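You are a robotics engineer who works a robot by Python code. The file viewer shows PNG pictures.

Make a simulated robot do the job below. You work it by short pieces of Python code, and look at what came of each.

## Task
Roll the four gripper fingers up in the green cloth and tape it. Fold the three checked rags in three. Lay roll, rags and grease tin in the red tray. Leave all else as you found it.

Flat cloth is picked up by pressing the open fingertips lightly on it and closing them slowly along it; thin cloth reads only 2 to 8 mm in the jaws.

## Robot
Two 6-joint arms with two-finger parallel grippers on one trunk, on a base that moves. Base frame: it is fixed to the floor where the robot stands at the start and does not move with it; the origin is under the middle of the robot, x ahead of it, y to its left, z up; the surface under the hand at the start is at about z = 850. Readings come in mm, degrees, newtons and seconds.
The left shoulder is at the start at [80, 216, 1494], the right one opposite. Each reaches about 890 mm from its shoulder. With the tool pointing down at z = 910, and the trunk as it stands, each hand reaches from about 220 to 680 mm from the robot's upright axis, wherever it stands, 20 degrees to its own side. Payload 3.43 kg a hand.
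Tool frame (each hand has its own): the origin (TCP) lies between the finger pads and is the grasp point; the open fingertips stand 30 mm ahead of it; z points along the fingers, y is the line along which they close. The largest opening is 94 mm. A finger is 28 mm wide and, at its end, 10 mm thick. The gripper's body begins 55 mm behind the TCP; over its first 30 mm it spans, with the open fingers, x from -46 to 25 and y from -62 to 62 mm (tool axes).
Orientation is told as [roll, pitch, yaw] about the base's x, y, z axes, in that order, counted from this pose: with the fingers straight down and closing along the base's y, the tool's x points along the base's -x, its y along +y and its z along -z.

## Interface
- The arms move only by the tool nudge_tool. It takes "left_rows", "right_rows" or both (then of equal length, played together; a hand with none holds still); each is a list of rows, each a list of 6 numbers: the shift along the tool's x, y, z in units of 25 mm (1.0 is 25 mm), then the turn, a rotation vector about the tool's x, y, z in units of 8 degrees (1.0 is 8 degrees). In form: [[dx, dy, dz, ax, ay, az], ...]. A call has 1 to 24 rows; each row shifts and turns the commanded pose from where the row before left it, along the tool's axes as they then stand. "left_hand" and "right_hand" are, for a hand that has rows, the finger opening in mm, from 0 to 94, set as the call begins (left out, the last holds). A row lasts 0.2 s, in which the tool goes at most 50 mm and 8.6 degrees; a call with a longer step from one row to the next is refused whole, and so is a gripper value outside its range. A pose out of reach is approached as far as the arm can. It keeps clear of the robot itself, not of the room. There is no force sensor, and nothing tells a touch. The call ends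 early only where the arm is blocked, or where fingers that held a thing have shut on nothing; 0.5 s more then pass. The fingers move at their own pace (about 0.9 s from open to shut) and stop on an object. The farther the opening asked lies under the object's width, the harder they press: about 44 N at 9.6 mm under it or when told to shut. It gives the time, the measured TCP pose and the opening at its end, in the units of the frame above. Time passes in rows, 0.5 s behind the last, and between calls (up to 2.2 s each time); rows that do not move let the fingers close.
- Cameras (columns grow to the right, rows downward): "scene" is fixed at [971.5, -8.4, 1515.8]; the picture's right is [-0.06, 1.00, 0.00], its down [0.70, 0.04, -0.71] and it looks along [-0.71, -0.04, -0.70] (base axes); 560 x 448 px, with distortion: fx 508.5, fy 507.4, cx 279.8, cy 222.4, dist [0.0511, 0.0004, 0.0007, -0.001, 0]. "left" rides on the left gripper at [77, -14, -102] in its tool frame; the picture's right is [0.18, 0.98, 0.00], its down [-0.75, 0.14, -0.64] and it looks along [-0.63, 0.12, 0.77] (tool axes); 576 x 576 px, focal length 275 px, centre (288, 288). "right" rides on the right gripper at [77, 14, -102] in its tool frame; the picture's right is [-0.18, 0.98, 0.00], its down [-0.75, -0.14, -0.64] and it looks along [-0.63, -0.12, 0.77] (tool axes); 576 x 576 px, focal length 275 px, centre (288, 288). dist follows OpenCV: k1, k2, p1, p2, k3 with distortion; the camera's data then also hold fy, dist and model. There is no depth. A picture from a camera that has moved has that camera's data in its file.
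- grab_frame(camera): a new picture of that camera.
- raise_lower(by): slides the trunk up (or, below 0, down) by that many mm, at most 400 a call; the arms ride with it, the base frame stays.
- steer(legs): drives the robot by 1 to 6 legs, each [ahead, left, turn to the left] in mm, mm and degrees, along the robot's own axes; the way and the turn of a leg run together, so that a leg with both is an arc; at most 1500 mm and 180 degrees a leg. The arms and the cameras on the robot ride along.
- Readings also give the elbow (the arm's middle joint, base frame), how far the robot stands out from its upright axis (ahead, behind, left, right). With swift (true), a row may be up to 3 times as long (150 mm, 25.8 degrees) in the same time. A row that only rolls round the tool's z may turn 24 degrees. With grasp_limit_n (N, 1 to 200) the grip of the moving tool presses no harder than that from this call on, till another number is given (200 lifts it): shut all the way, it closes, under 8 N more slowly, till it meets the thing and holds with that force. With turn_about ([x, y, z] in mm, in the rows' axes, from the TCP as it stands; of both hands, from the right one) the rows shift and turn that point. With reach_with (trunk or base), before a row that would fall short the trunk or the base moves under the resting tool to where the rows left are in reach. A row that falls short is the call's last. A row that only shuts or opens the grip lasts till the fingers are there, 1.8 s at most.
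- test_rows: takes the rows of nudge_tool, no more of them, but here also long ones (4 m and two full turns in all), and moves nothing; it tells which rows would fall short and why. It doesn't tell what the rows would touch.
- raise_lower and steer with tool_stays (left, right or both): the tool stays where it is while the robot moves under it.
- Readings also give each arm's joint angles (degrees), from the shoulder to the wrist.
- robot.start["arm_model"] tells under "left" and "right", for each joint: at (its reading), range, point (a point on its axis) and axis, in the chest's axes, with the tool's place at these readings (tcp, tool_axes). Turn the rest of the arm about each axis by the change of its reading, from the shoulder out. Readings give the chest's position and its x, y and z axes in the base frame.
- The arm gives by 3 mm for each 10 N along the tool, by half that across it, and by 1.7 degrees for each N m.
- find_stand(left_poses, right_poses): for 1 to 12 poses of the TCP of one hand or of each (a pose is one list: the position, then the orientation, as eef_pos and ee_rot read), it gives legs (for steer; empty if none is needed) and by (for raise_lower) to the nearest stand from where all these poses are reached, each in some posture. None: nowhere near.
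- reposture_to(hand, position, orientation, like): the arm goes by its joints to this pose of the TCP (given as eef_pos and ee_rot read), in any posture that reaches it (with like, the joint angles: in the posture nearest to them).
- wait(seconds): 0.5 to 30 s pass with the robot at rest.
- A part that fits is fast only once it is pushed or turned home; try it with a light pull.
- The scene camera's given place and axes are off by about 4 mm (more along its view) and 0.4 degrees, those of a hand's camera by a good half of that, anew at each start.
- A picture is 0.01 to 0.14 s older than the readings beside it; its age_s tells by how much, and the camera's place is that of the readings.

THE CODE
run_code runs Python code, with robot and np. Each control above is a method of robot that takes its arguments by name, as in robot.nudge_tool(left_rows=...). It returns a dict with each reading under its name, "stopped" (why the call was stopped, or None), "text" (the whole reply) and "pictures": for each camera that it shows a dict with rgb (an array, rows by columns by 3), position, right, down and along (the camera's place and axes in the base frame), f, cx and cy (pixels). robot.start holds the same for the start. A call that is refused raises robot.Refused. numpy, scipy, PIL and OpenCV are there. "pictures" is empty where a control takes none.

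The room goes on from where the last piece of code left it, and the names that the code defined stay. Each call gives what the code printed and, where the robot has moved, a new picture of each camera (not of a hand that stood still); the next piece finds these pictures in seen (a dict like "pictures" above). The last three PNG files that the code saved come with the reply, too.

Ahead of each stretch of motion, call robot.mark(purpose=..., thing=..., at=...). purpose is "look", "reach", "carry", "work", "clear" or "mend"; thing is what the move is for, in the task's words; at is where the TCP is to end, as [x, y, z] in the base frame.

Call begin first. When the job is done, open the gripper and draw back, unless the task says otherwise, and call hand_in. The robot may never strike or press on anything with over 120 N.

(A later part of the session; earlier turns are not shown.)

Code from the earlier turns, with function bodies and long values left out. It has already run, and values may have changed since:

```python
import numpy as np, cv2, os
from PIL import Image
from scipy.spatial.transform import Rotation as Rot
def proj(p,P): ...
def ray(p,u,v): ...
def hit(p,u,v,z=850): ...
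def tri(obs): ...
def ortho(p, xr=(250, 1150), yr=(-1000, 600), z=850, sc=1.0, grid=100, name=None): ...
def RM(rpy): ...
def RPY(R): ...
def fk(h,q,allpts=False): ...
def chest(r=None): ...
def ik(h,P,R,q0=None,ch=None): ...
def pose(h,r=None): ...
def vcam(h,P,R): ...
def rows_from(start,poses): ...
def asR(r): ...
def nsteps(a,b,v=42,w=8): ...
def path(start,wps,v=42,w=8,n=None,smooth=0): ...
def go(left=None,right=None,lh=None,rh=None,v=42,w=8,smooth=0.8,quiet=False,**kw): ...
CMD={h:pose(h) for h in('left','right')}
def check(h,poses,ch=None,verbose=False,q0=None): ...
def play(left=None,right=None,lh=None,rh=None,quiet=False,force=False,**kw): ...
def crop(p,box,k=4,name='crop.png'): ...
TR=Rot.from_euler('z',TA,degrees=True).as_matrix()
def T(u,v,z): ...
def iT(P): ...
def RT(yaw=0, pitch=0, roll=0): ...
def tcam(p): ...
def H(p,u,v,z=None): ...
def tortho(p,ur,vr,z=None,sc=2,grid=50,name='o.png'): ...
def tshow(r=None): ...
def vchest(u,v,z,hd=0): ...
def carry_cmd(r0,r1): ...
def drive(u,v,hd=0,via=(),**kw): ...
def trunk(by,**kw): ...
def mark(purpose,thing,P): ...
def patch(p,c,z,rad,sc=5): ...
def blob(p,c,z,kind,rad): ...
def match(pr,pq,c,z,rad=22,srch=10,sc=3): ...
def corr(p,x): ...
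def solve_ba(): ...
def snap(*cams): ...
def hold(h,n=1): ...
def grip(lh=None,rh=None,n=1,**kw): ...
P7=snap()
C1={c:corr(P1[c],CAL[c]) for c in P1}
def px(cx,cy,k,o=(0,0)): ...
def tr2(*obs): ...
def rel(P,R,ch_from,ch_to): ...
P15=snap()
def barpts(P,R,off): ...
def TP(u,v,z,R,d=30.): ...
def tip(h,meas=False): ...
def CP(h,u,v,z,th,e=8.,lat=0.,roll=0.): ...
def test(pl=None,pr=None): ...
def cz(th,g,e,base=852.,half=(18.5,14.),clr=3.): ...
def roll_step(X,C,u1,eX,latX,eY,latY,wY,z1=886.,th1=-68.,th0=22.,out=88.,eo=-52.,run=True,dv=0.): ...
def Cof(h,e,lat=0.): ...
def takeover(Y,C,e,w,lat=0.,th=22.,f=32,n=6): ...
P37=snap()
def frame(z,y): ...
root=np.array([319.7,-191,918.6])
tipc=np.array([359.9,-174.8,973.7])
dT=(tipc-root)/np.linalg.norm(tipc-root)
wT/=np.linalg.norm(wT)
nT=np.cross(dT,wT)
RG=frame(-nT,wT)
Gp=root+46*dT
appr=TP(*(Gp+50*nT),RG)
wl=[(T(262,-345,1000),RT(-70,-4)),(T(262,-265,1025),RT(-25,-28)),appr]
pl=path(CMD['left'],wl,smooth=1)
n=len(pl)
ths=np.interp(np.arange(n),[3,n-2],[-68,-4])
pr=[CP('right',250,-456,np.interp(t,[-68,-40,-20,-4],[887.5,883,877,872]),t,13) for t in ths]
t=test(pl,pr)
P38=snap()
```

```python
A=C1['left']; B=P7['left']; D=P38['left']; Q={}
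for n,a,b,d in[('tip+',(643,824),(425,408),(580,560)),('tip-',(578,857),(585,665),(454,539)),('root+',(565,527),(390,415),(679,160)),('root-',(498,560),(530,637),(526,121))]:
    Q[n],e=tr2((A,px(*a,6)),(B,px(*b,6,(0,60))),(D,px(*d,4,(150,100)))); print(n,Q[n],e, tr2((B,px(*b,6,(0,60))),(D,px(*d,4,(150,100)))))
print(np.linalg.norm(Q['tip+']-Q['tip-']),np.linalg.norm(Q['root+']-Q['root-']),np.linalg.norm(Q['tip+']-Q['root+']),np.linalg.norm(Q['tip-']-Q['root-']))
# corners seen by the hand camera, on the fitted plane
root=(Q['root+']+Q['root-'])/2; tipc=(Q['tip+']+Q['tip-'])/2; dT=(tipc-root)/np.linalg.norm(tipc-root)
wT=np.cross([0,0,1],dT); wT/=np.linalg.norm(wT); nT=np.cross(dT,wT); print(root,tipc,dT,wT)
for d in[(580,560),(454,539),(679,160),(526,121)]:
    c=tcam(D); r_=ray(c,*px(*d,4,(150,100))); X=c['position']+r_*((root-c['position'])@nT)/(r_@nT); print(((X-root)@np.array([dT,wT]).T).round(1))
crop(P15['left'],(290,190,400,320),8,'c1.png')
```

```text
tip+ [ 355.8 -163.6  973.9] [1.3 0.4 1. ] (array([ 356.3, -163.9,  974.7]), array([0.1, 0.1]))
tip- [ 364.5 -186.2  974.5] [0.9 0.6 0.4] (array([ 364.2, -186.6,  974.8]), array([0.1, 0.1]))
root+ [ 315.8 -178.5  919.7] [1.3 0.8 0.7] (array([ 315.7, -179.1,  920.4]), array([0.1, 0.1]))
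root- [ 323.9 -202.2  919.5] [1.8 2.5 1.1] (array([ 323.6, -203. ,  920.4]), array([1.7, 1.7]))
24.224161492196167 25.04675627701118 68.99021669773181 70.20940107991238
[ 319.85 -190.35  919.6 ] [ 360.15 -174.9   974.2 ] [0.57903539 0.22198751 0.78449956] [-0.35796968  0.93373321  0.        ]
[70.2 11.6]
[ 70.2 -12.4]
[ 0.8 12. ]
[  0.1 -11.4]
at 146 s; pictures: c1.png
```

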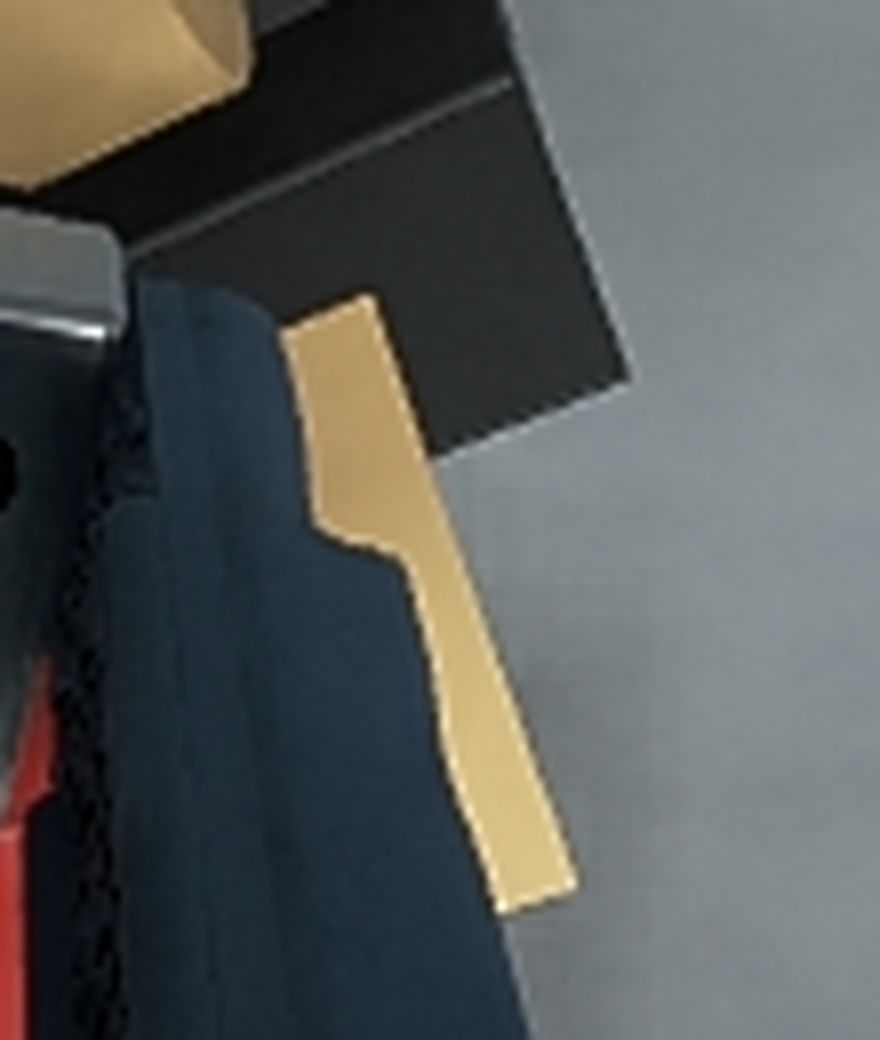

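```python
RG=frame(-nT,wT); Gp=root+42*dT-0.2*wT
off=iT(CMD['left'][0])-iT(pose('left')[0]); print(off)
gp=Gp-4*nT+0.7*off
play(path(CMD['left'],[TP(*(gp+14*nT),RG)+(20,),TP(*gp,RG)+(8,)]),None,33,grasp_limit_n=200,quiet=True)
P39=snap('left')
play(hold('left',3),None,21)
P40=snap('left')
crop(P39['left'],(210,130,370,320),5,'c1.png'); crop(P40['left'],(210,130,370,320),5,'c2.png')
```

```text
[ 1.39850073 -0.34179432  0.1151455 ]
left uvz [ 324.8 -188.5  968. ] cmd [ 326.2 -188.8  968.8] rot err [ 0. -0.  0.] w 21.2 q [-8.1, -5.1, 0.0, 99.1, -30.3, -50.5, 39.9]
right uvz [ 248.4 -455.9  891.2] cmd [ 248.8 -456.   889. ] rot err [ 0.1 -0.   0.1] w 38.2 q [-24.7, 10.6, 0.0, 80.8, -1.5, -87.8, -66.1]
base uv [-226.  -411.5] hd -0.7 chest z 1474.0 t 151.5 stopped None
at 152 s; pictures: scene, left, c1.png, c2.png
```

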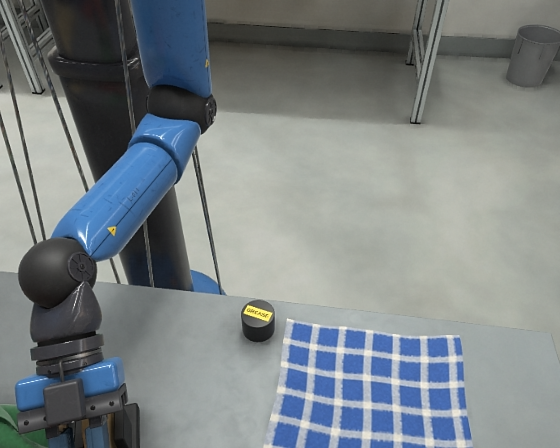

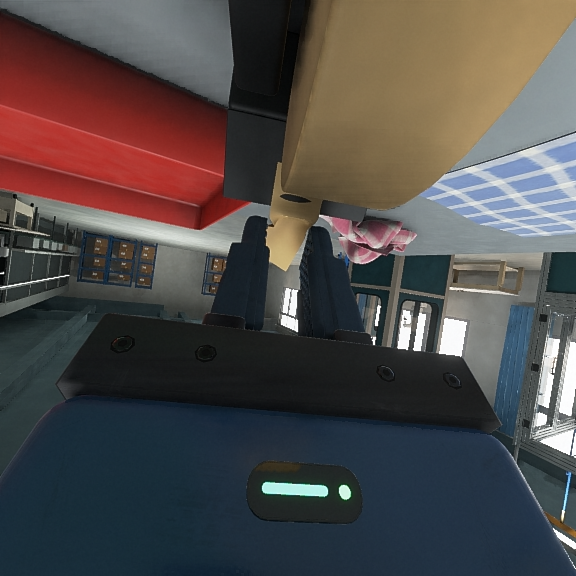

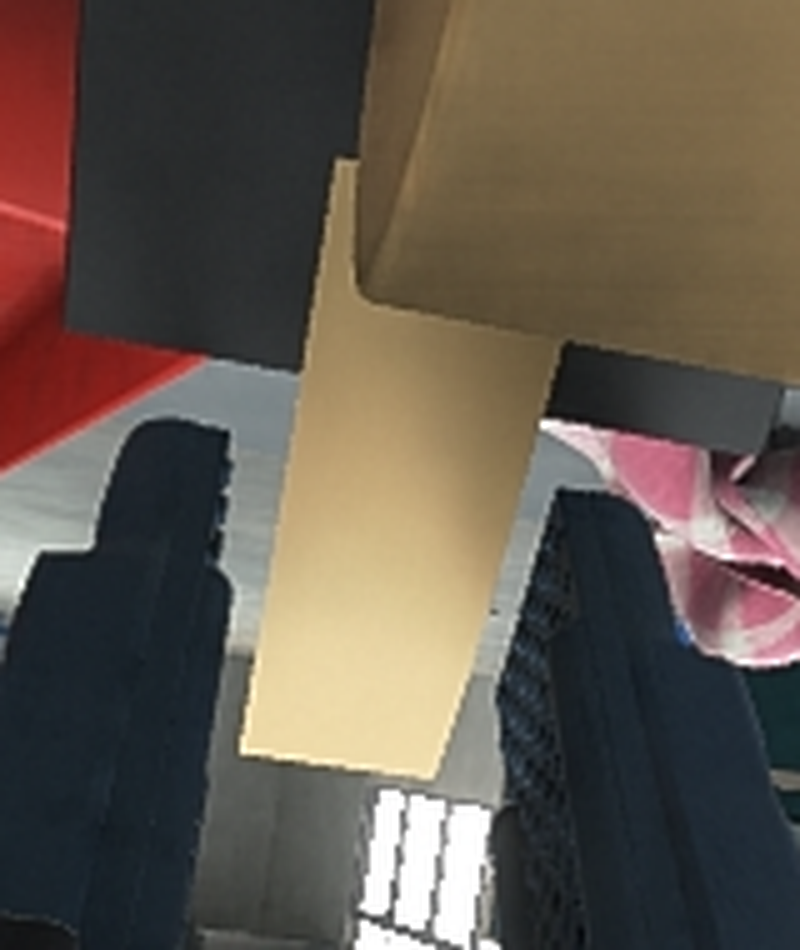

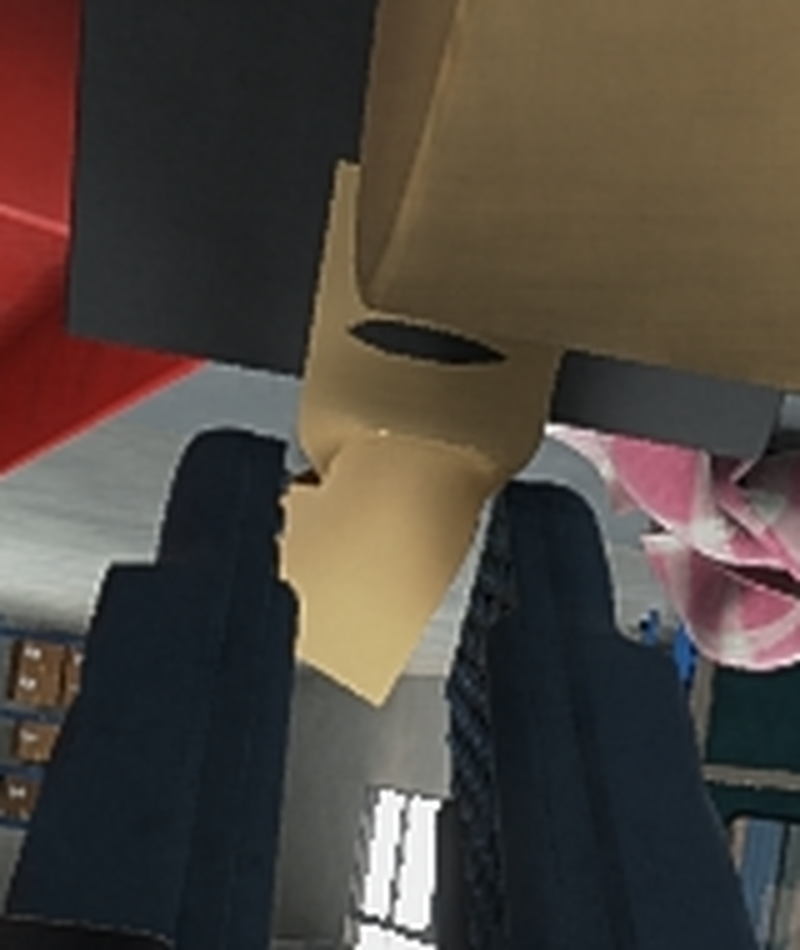

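```python
mark('mend','tape',CMD['left'][0])
play(hold('left',3),None,36)
P41=snap('left')
crop(P41['left'],(210,130,370,320),5,'c1.png')
```

```text
left uvz [ 324.8 -188.4  968.8] cmd [ 326.2 -188.8  968.8] rot err [ 0. -0.  0.] w 36.1 q [-8.1, -5.1, 0.0, 99.3, -30.2, -50.6, 39.8]
right uvz [ 248.4 -455.8  891.2] cmd [ 248.8 -456.   889. ] rot err [ 0.1 -0.   0.1] w 38.2 q [-24.7, 10.7, 0.0, 80.8, -1.5, -87.8, -66.1]
base uv [-226.  -411.5] hd -0.7 chest z 1474.0 t 154.1 stopped None
at 155 s; pictures: scene, left, c1.png
```

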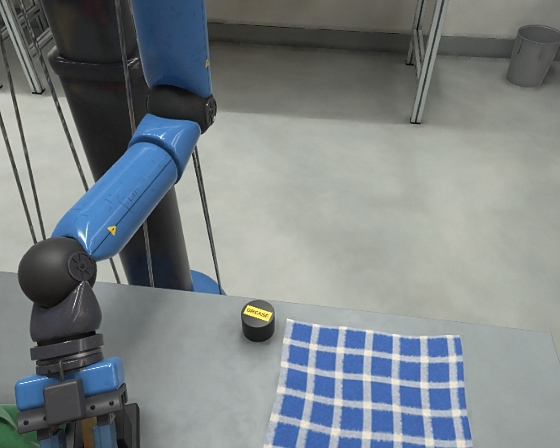

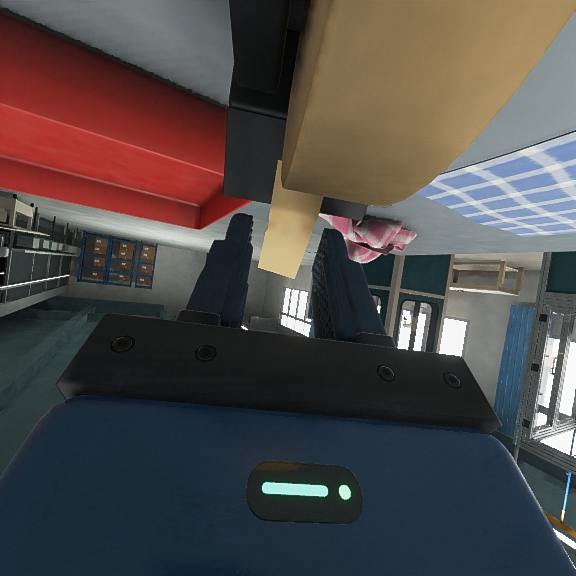

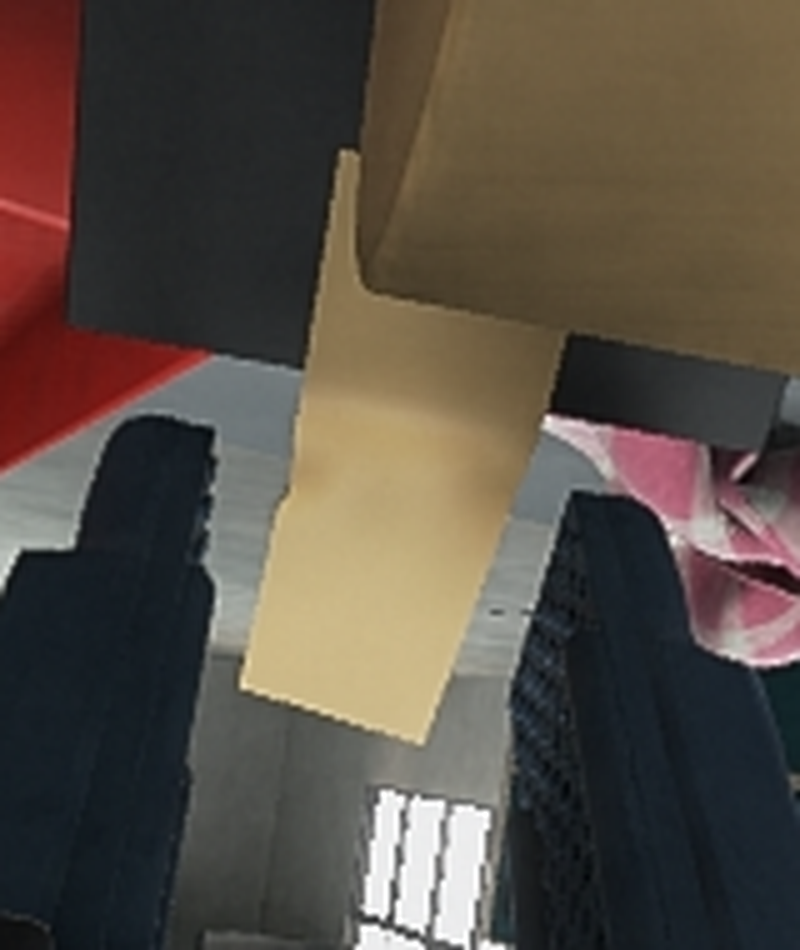

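```python
HD=21.
def RTape(th): return Rot.from_euler('z',HD,degrees=True).as_matrix()@RT(-90,th)
hdir=np.array([np.cos(np.radians(HD)),np.sin(np.radians(HD)),0])
mark('reach','tape',TP(352,-178,955,RTape(22))[0])
a1=TP(*(Gp+42*nT),RG)+(24,)
a2=TP(*(Gp+45*nT+[15,6,22]),Rot.from_euler('z',HD,degrees=True).as_matrix()@RT(-30,-30))
a3=TP(*(tipc+[0,0,30]+6*hdir),RTape(16))
pl=path(CMD['left'],[a1,a2,a3],smooth=.8); n=len(pl)
pr=[CMD['right']]*3+path(CMD['right'],[CP('right',250,-456,872,-4,-35)+(12,),CP('right',245,-470,880,-4,-62)+(12,)],n=n-3)
for a in pl: print(iT(a[0]+30*a[1][:,2]).round(),iT(vcam('left',*a)['position']).round())
t=test(pl,pr); print(t,check('left',pl),n); assert 'every' in t
play(pl,pr,36,64)
P42=snap()
crop(P42['left'],(180,100,420,340),5,'c1.png')
tortho(P42['right'],(170,330),(-600,-280),z=885,sc=4,grid=10,name='o1.png')
```

```text
[ 330. -187.  965.] [ 195. -255.  987.]
[ 318. -191.  977.] [ 182. -259. 1000.]
[ 317. -192.  984.] [ 178. -249. 1018.]
[ 320. -191.  989.] [ 181. -238. 1035.]
[ 322. -190.  994.] [ 185. -227. 1052.]
[ 325. -189.  999.] [ 192. -217. 1070.]
[ 328. -188. 1002.] [ 200. -205. 1084.]
[ 333. -187. 1002.] [ 210. -188. 1094.]
[ 338. -186. 1001.] [ 223. -173. 1103.]
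[ 342. -185. 1001.] [ 238. -157. 1111.]
[ 346. -184. 1001.] [ 255. -143. 1118.]
[ 350. -182. 1001.] [ 273. -130. 1124.]
[ 354. -180. 1002.] [ 293. -119. 1129.]
[ 358. -178. 1002.] [ 314. -109. 1132.]
[ 362. -176. 1003.] [ 337. -100. 1135.]
[ 366. -173. 1004.] [ 359.  -94. 1136.]
every row is in reach (0, np.float64(0.1), array([   5.4,   38.6,    0. ,   61. ,    4.9, -114.9,  -72.2])) 16
left uvz [ 371.6 -169.5 1032.4] cmd [ 373.5 -169.8 1033. ] rot err [ 0.1  0.  -0. ] w 36.1 q [5.4, 38.2, 0.0, 61.6, 4.8, -115.1, -72.2]
right uvz [ 237.1 -469.8  971.7] cmd [ 238.6 -470.   971.8] rot err [ 0.1 -0.   0.1] w 64.2 q [-23.5, 8.6, 0.0, 97.9, -1.5, -102.8, -67.7]
base uv [-226.  -411.5] hd -0.7 chest z 1474.0 t 159.9 stopped None
at 160 s; pictures: scene, right, left, c1.png, o1.png
```

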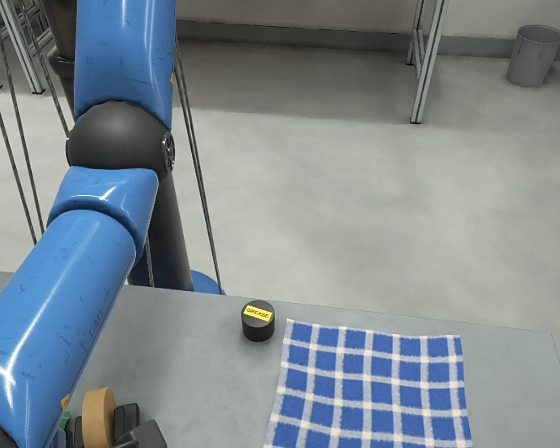

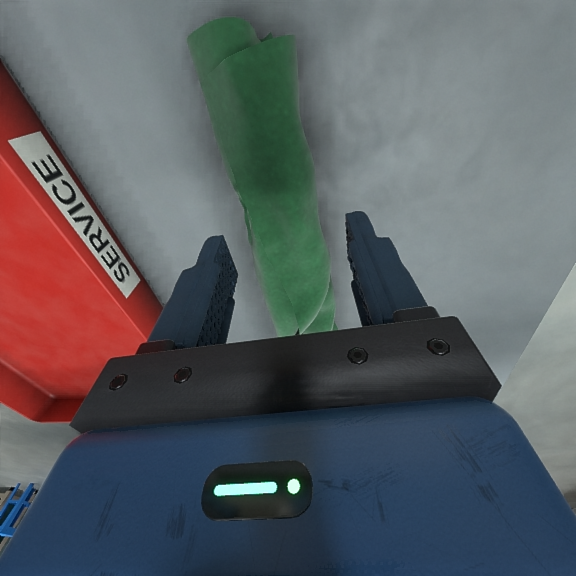

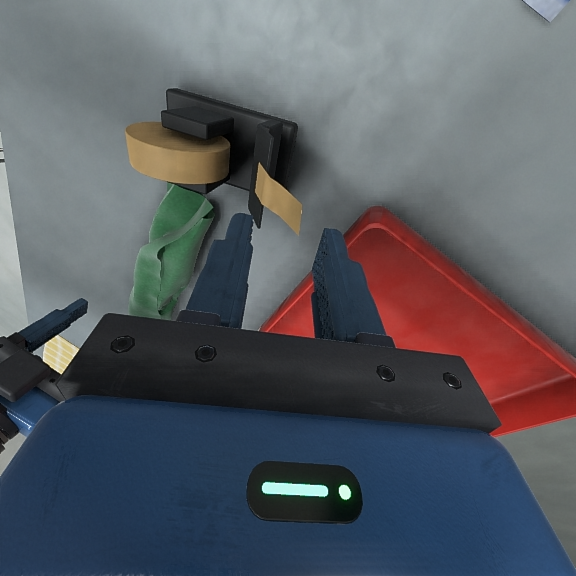

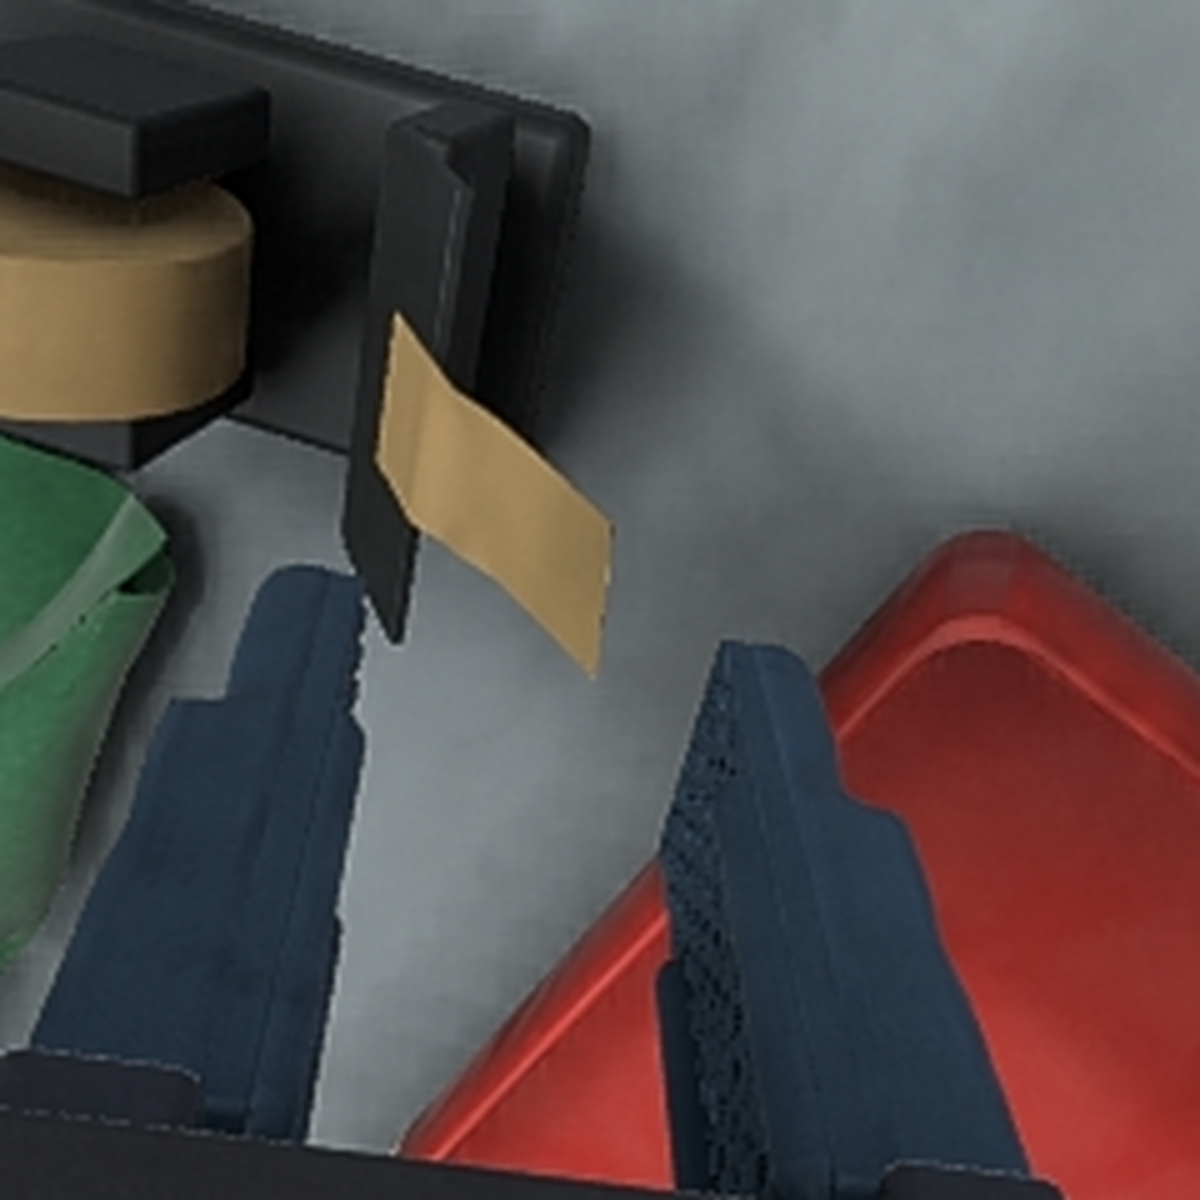

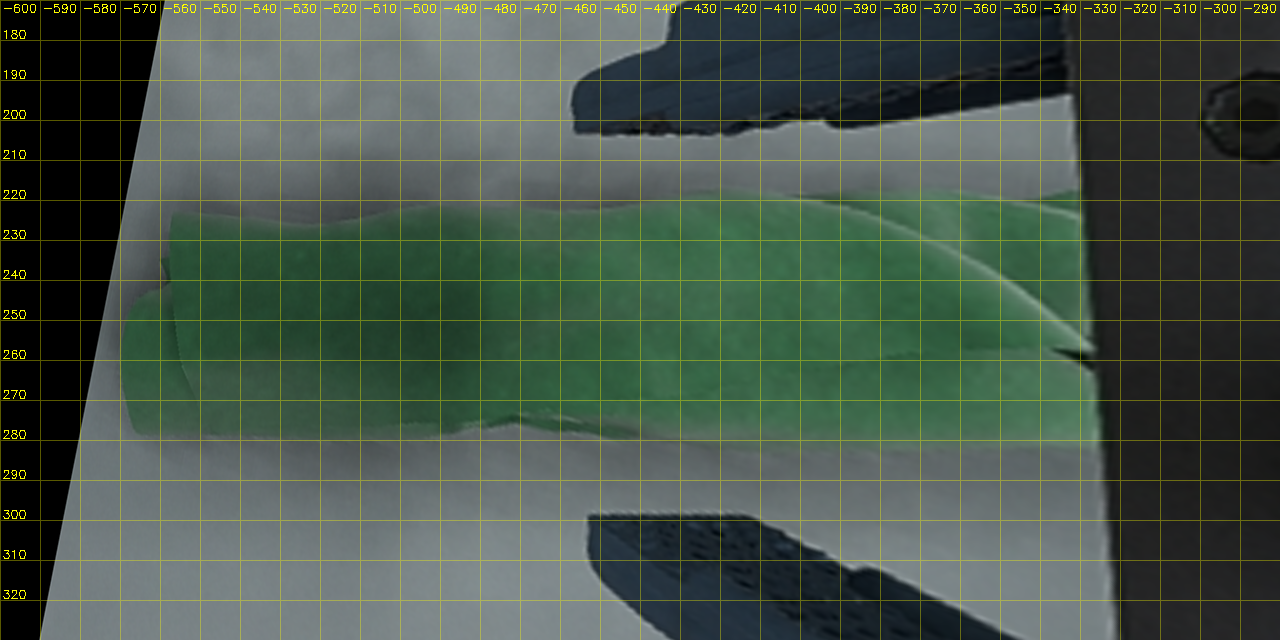

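```python
for n,a,b in[('tip+',(612,522),(423,745)),('tip-',(595,680),(241,688))]:
    Q[n],e=tr2((P42['left'],px(*a,5,(180,100))),(P41['left'],px(*b,5,(210,130)))); print(n,Q[n],e,((Q[n]-root)@np.array([hdir,wT,[0,0,1]]).T).round(1))
c=tcam(P42['left'])
for a in[(398,313),(445,378),(495,415),(550,470),(612,522)]:
    r_=ray(c,*px(*a,5,(180,100))); X=c['position']+r_*((root+12*wT-c['position'])@wT)/(r_@wT); print(((X-root)@np.array([hdir,[0,0,1]]).T).round(1))
crop(P42['left'],(110,170,240,330),7,'c1.png')
def enh(name):
    im=np.array(Image.open(name)); lab=cv2.cvtColor(im,cv2.COLOR_RGB2LAB); lab[...,0]=cv2.createCLAHE(4,(4,4)).apply(lab[...,0]); Image.fromarray(cv2.cvtColor(lab,cv2.COLOR_LAB2RGB)).save(name)
crop(P42['right'],(200,140,360,345),6,'c2.png'); enh('c2.png')
```

```text
tip+ [ 361.  -163.8  969.2] [0.5 0.5] [47.9 10.1 49.6]
tip- [ 371.4 -185.1  965.5] [0.3 0.3] [ 50.  -13.6  45.9]
[-0.4 -2.4]
[15.3 20.3]
[25.6 29. ]
[37.5 42.6]
[48.5 53.2]
at 160 s; pictures: c1.png, c2.png
```

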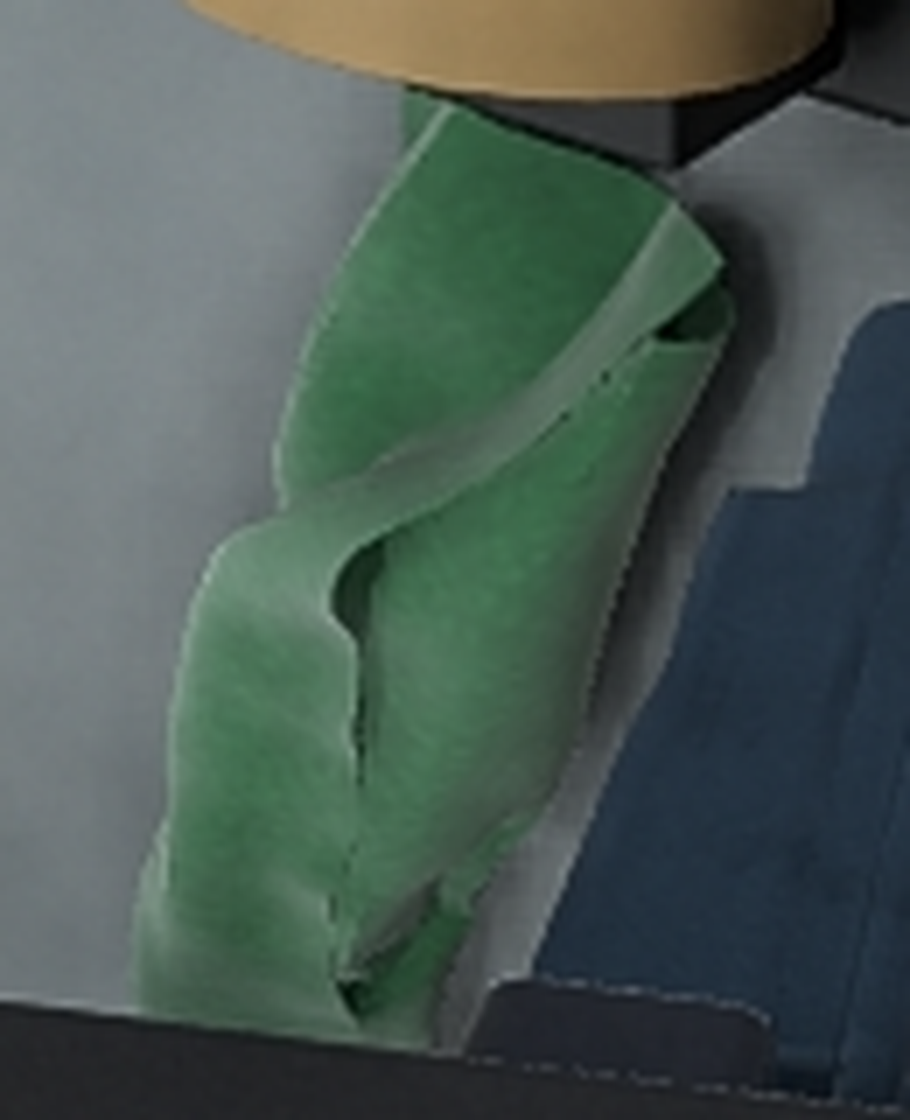

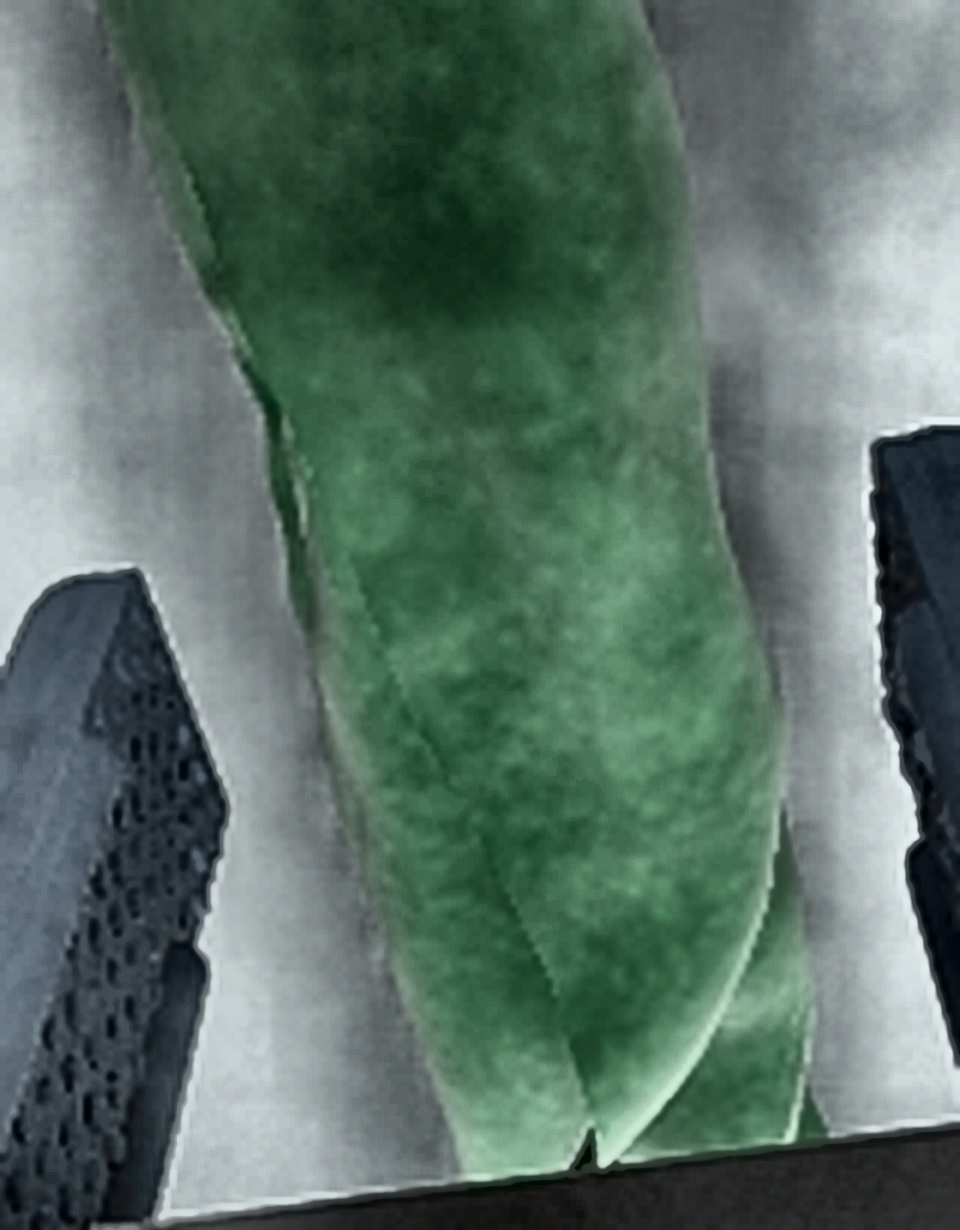

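```python
pin=root+33*hdir+np.array([0,0,43.])-1.0*wT+np.array([1,0,0.3])
Rp=RTape(22); zt=Rp[:,2]@TR
pl=path(CMD['left'],[TP(*(pin-24*zt+2*hdir),RTape(20))+(14,),TP(*(pin+2*hdir),Rp)+(10,)])
print(check('left',pl))
play(pl,None,42,quiet=True)
P43=snap('left')
play([TP(*(pin+hdir),Rp)]+[TP(*pin,Rp)]*8,None,0,grasp_limit_n=20)
P44=snap('left')
crop(P43['left'],(200,130,380,320),5,'c1.png'); crop(P44['left'],(200,130,380,320),5,'c2.png')
```

```text
(0, np.float64(1.8), array([   5.5,   41.5,    0. ,   46.7,    6.3, -109.3,  -72.8]))
left uvz [ 361.6 -174.4  990.4] cmd [ 362.5 -175.4  990.7] rot err [-0.1 -0.1  0.1] w 1.6 q [5.6, 40.5, 0.0, 48.6, 6.4, -110.1, -72.8]
right uvz [ 237.5 -469.9  971.4] cmd [ 238.6 -470.   971.8] rot err [ 0.1 -0.   0.1] w 64.2 q [-23.5, 8.6, 0.0, 97.9, -1.5, -102.8, -67.7]
base uv [-226.  -411.5] hd -0.7 chest z 1474.0 t 165.6 stopped None
at 166 s; pictures: scene, left, c1.png, c2.png
```

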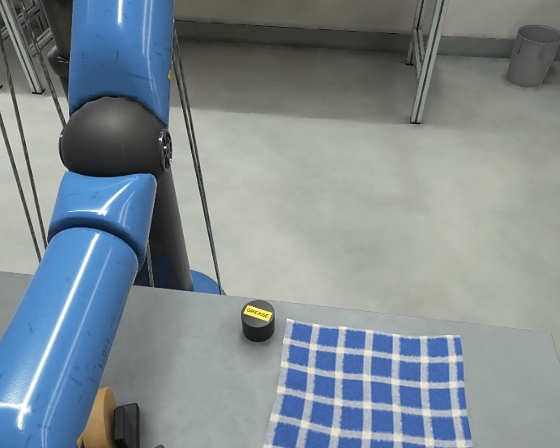

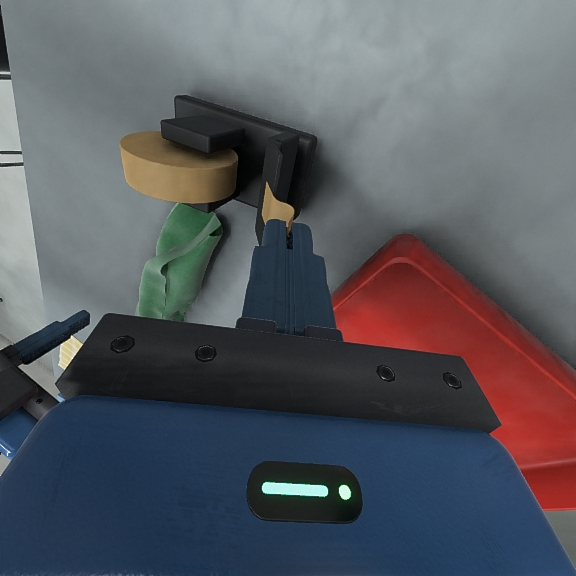

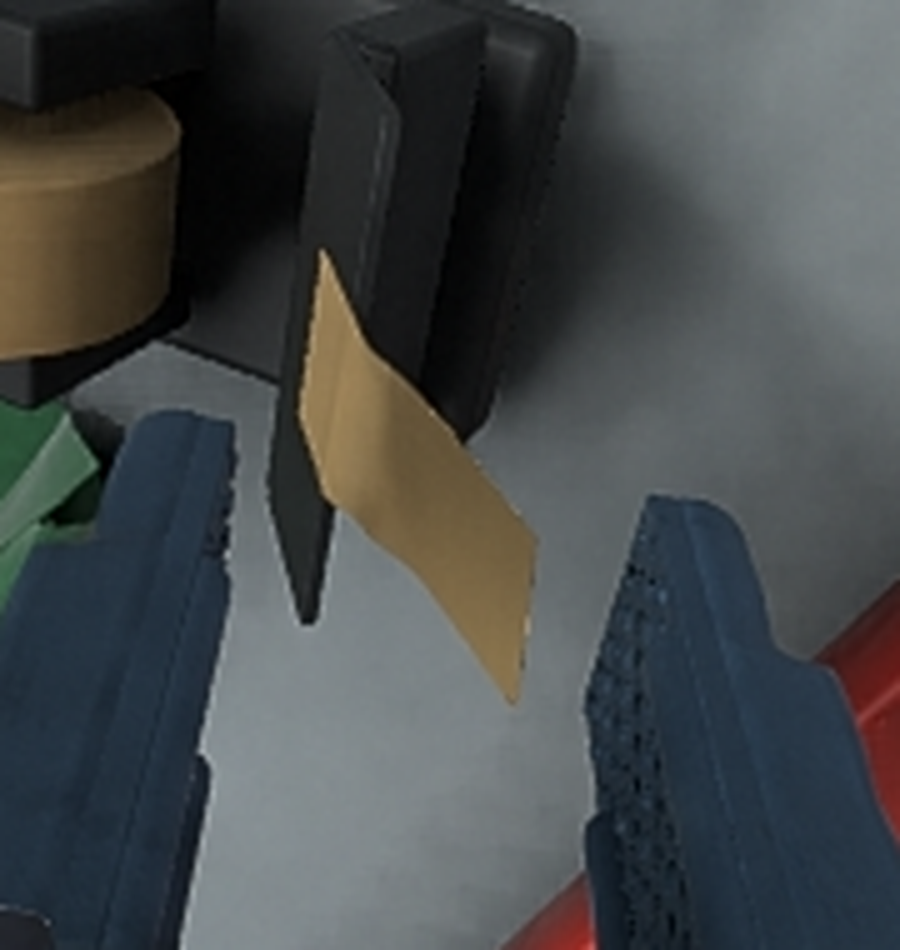

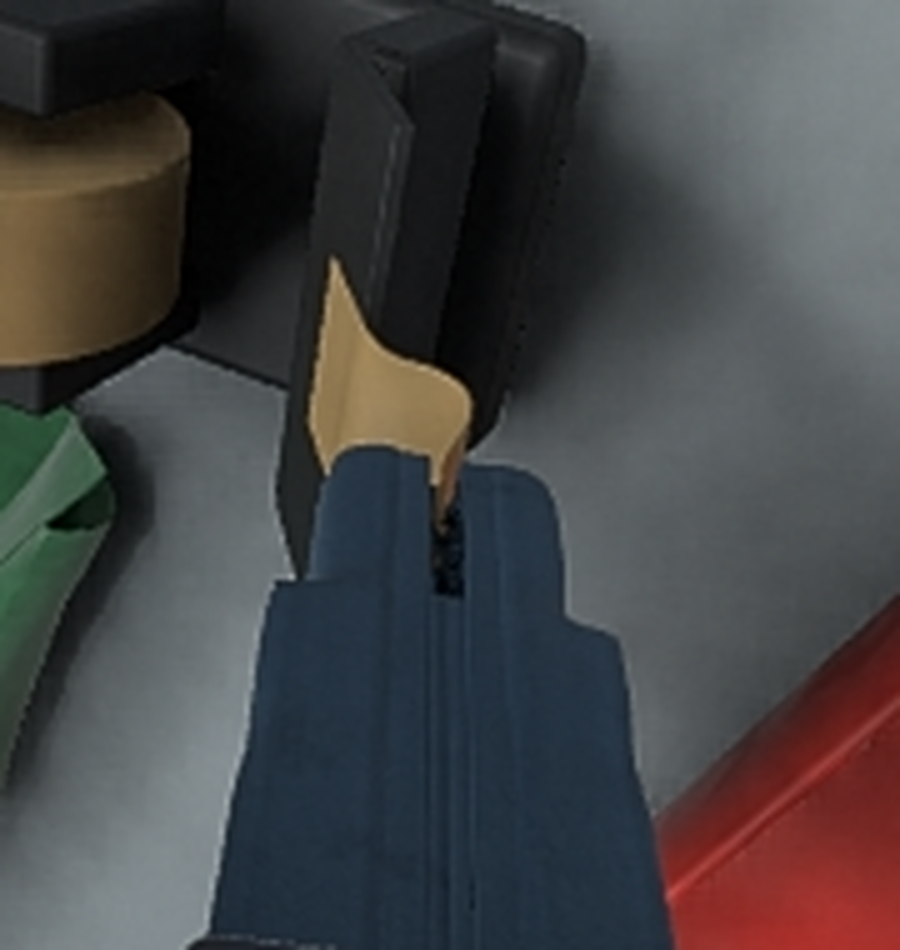

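```python
mark('carry','tape',T(290,-405,950))
pl=[TP(*(root+h*hdir+[0,0,z]-wT),RTape(t)) for h,z,t in[(30,50,21),(25,57,19),(19,63,17),(14,69,15),(11,76,13),(11,84,11),(12,94,9)]]
print(check('left',pl))
play(pl,None)
P45=snap('left')
crop(P45['left'],(200,130,380,320),5,'c1.png')
```

```text
(15.1, np.float64(0.0), array([   3.3,   26.7,    0. ,   82.6,    3.3, -115. ,  -70.2]))
Traceback (most recent call last):
  File "code63", line 5, in <module>
    play(pl,None)
    ~~~~^^^^^^^^^
  File "code6", line 19, in play
    if e>1.0 and not force: raise RuntimeError(f'{h} path unreachable err {e} margin {m}')
                            ^^^^^^^^^^^^^^^^^^^^^^^^^^^^^^^^^^^^^^^^^^^^^^^^^^^^^^^^^^^^^^
RuntimeError: left path unreachable err 15.1 margin 0.0
at 166 s; pictures: none, as the robot has not moved
```

```python
pl=[TP(*(root+h*hdir+[0,0,z]-wT),RTape(t)) for h,z,t in[(30,50,19),(26,57,16),(21,63,13),(17,69,10),(14,76,7),(13,84,4),(13,94,1)]]
print(check('left',pl))
play(pl,None)
P45=snap('left')
crop(P45['left'],(200,130,380,320),5,'c1.png')
```

```text
(0, np.float64(0.2), array([   2.1,   23.1,    0. ,   90.5,    0.4, -114.6,  -70.2]))
left uvz [ 332.  -185.7 1043.2] cmd [ 332.8 -186.4 1043.6] rot err [0.1 0.1 0.1] w 1.6 q [2.1, 23.0, 0.0, 90.6, 0.3, -114.7, -70.1]
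right uvz [ 237.4 -469.9  971.5] cmd [ 238.6 -470.   971.8] rot err [ 0.1 -0.   0.1] w 64.2 q [-23.5, 8.6, 0.0, 97.9, -1.5, -102.8, -67.7]
base uv [-225.9 -411.4] hd -0.7 chest z 1474.0 t 167.4 stopped None
at 167 s; pictures: scene, left, c1.png
```

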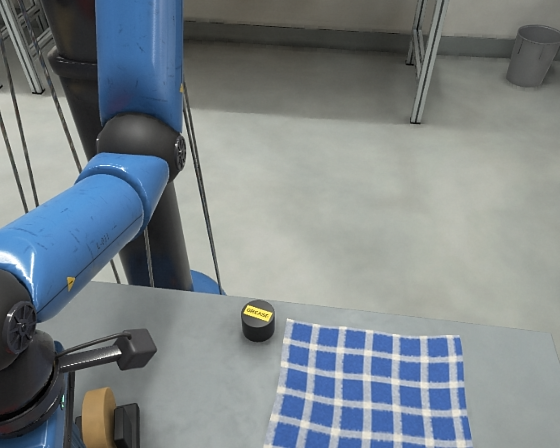

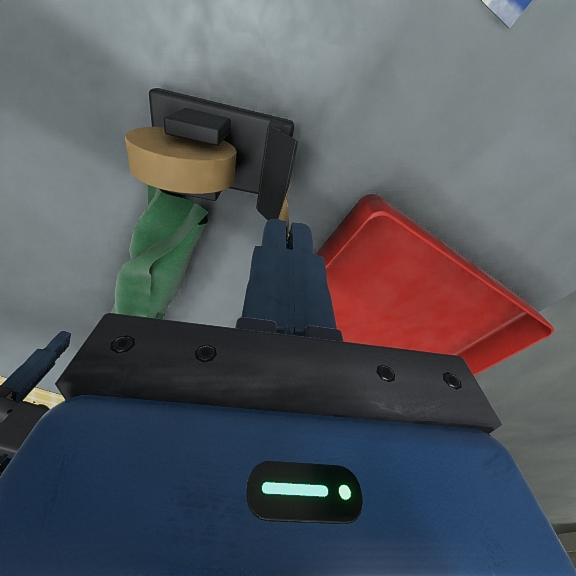

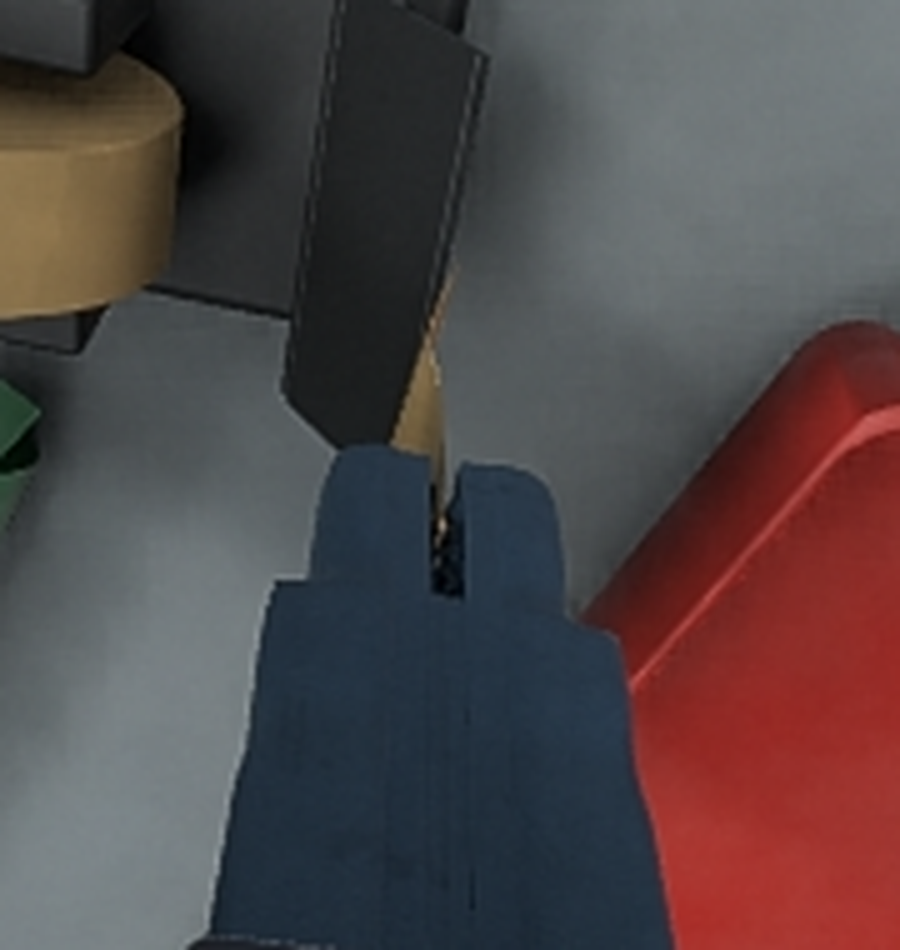

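```python
VT=-415
wl=[TP(335,-270,1008,Rot.from_euler('z',13,degrees=True).as_matrix()@RT(-90,1)),TP(300,-370,990,RT(-90,12)),TP(255,VT,962,RT(-90,26))]
wr=[TP(200,-470,945,RT(90,-28)),TP(190,VT-8,915,RT(90,-52))]
n=11
pl=path(CMD['left'],wl,n=n,smooth=1); pr=path(CMD['right'],wr,n=8,smooth=1); pr+=[pr[-1]]*(n-8)
t=test(pl,pr); print(t,check('left',pl)); assert 'every' in t
play(pl,pr,None,0,grasp_limit_n=200)
P46=snap()
crop(P46['left'],(150,100,420,340),4,'c1.png'); crop(P46['right'],(100,60,400,400),3,'c2.png')
```

```text
left hand would fall short: row 7, 9, 10 (row 7: joint 5 at its end (1 is at the shoulder); short by 11.0 mm and 2.0 degrees; no clear posture reaches the last pose from here; it does with the base 0.0 mm ahead and -450.0 to the left; it does with the tool turned by [-1.0, -15.0, 0.0] degrees about the base axes; with reach_with the robot looks for a place from which the rows are in reach) (8.9, np.float64(0.0), array([ -22.7,   34.1,    0. ,   57.7,   11.3, -115. ,  -63.8]))
Traceback (most recent call last):
  File "code65", line 7, in <module>
    t=test(pl,pr); print(t,check('left',pl)); assert 'every' in t
                                                     ^^^^^^^^^^^^
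AssertionError
at 167 s; pictures: scene
```

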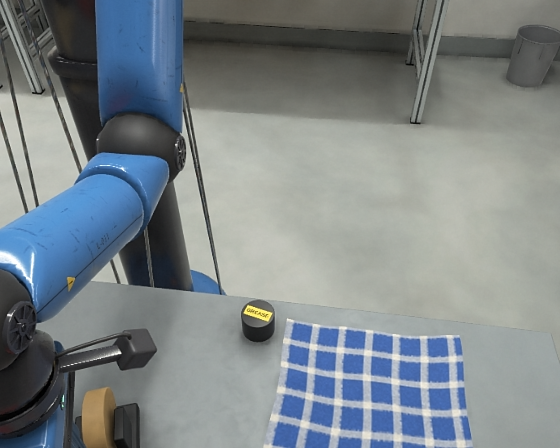

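```python
wl=[TP(335,-270,1004,Rot.from_euler('z',13,degrees=True).as_matrix()@RT(-90,0)),TP(300,-370,985,RT(-90,7)),TP(243,VT,960,RT(-90,16))]
pl=path(CMD['left'],wl,n=9,smooth=1); pr=path(CMD['right'],wr,n=8,smooth=1); pr+=[pr[-1]]
t=test(pl,pr); print(t,check('left',pl)); assert 'every' in t
play(pl,pr,None,0,grasp_limit_n=200)
P46=snap()
crop(P46['left'],(150,100,420,340),4,'c1.png'); crop(P46['right'],(100,60,400,400),3,'c2.png')
```

```text
every row is in reach (2.1, np.float64(0.0), array([ -25. ,   24.6,    0. ,   76.5,    7.6, -115. ,  -61.9]))
Traceback (most recent call last):
  File "code66", line 5, in <module>
    play(pl,pr,None,0,grasp_limit_n=200)
    ~~~~^^^^^^^^^^^^^^^^^^^^^^^^^^^^^^^^
  File "code6", line 19, in play
    if e>1.0 and not force: raise RuntimeError(f'{h} path unreachable err {e} margin {m}')
                            ^^^^^^^^^^^^^^^^^^^^^^^^^^^^^^^^^^^^^^^^^^^^^^^^^^^^^^^^^^^^^^
RuntimeError: left path unreachable err 2.1 margin 0.0
at 167 s; pictures: scene
```

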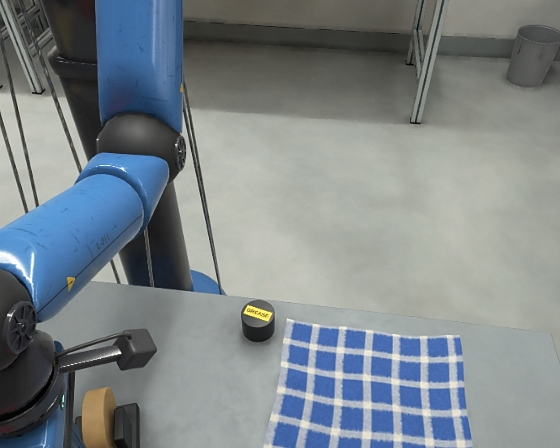

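```python
wl=[TP(335,-270,1004,Rot.from_euler('z',13,degrees=True).as_matrix()@RT(-90,0)),TP(300,-370,983,RT(-90,6)),TP(240,VT,960,RT(-90,13))]
pl=path(CMD['left'],wl,n=9,smooth=1)
t=test(pl,pr); print(t,check('left',pl)); assert 'every' in t
play(pl,pr,None,0,grasp_limit_n=200)
P46=snap()
crop(P46['left'],(150,100,420,340),4,'c1.png'); crop(P46['right'],(100,60,400,400),3,'c2.png')
```

```text
every row is in reach (0, np.float64(0.4), array([ -25.8,   22.4,    0. ,   80.6,    6.3, -114.6,  -61.5]))
left uvz [ 246.1 -414.3  989.1] cmd [ 246.7 -415.   989.2] rot err [-0.  -0.1 -0.1] w 1.3 q [-25.8, 22.2, 0.0, 81.1, 6.2, -114.7, -61.6]
right uvz [ 165.3 -423.2  933.2] cmd [ 166.4 -423.   933.5] rot err [-0.1  0.1 -0. ] w 0.0 q [-53.6, -15.0, 0.0, 101.8, -46.8, -59.5, -22.5]
base uv [-226.  -411.5] hd -0.7 chest z 1474.0 t 169.8 stopped None
at 170 s; pictures: scene, right, left, c1.png, c2.png
```

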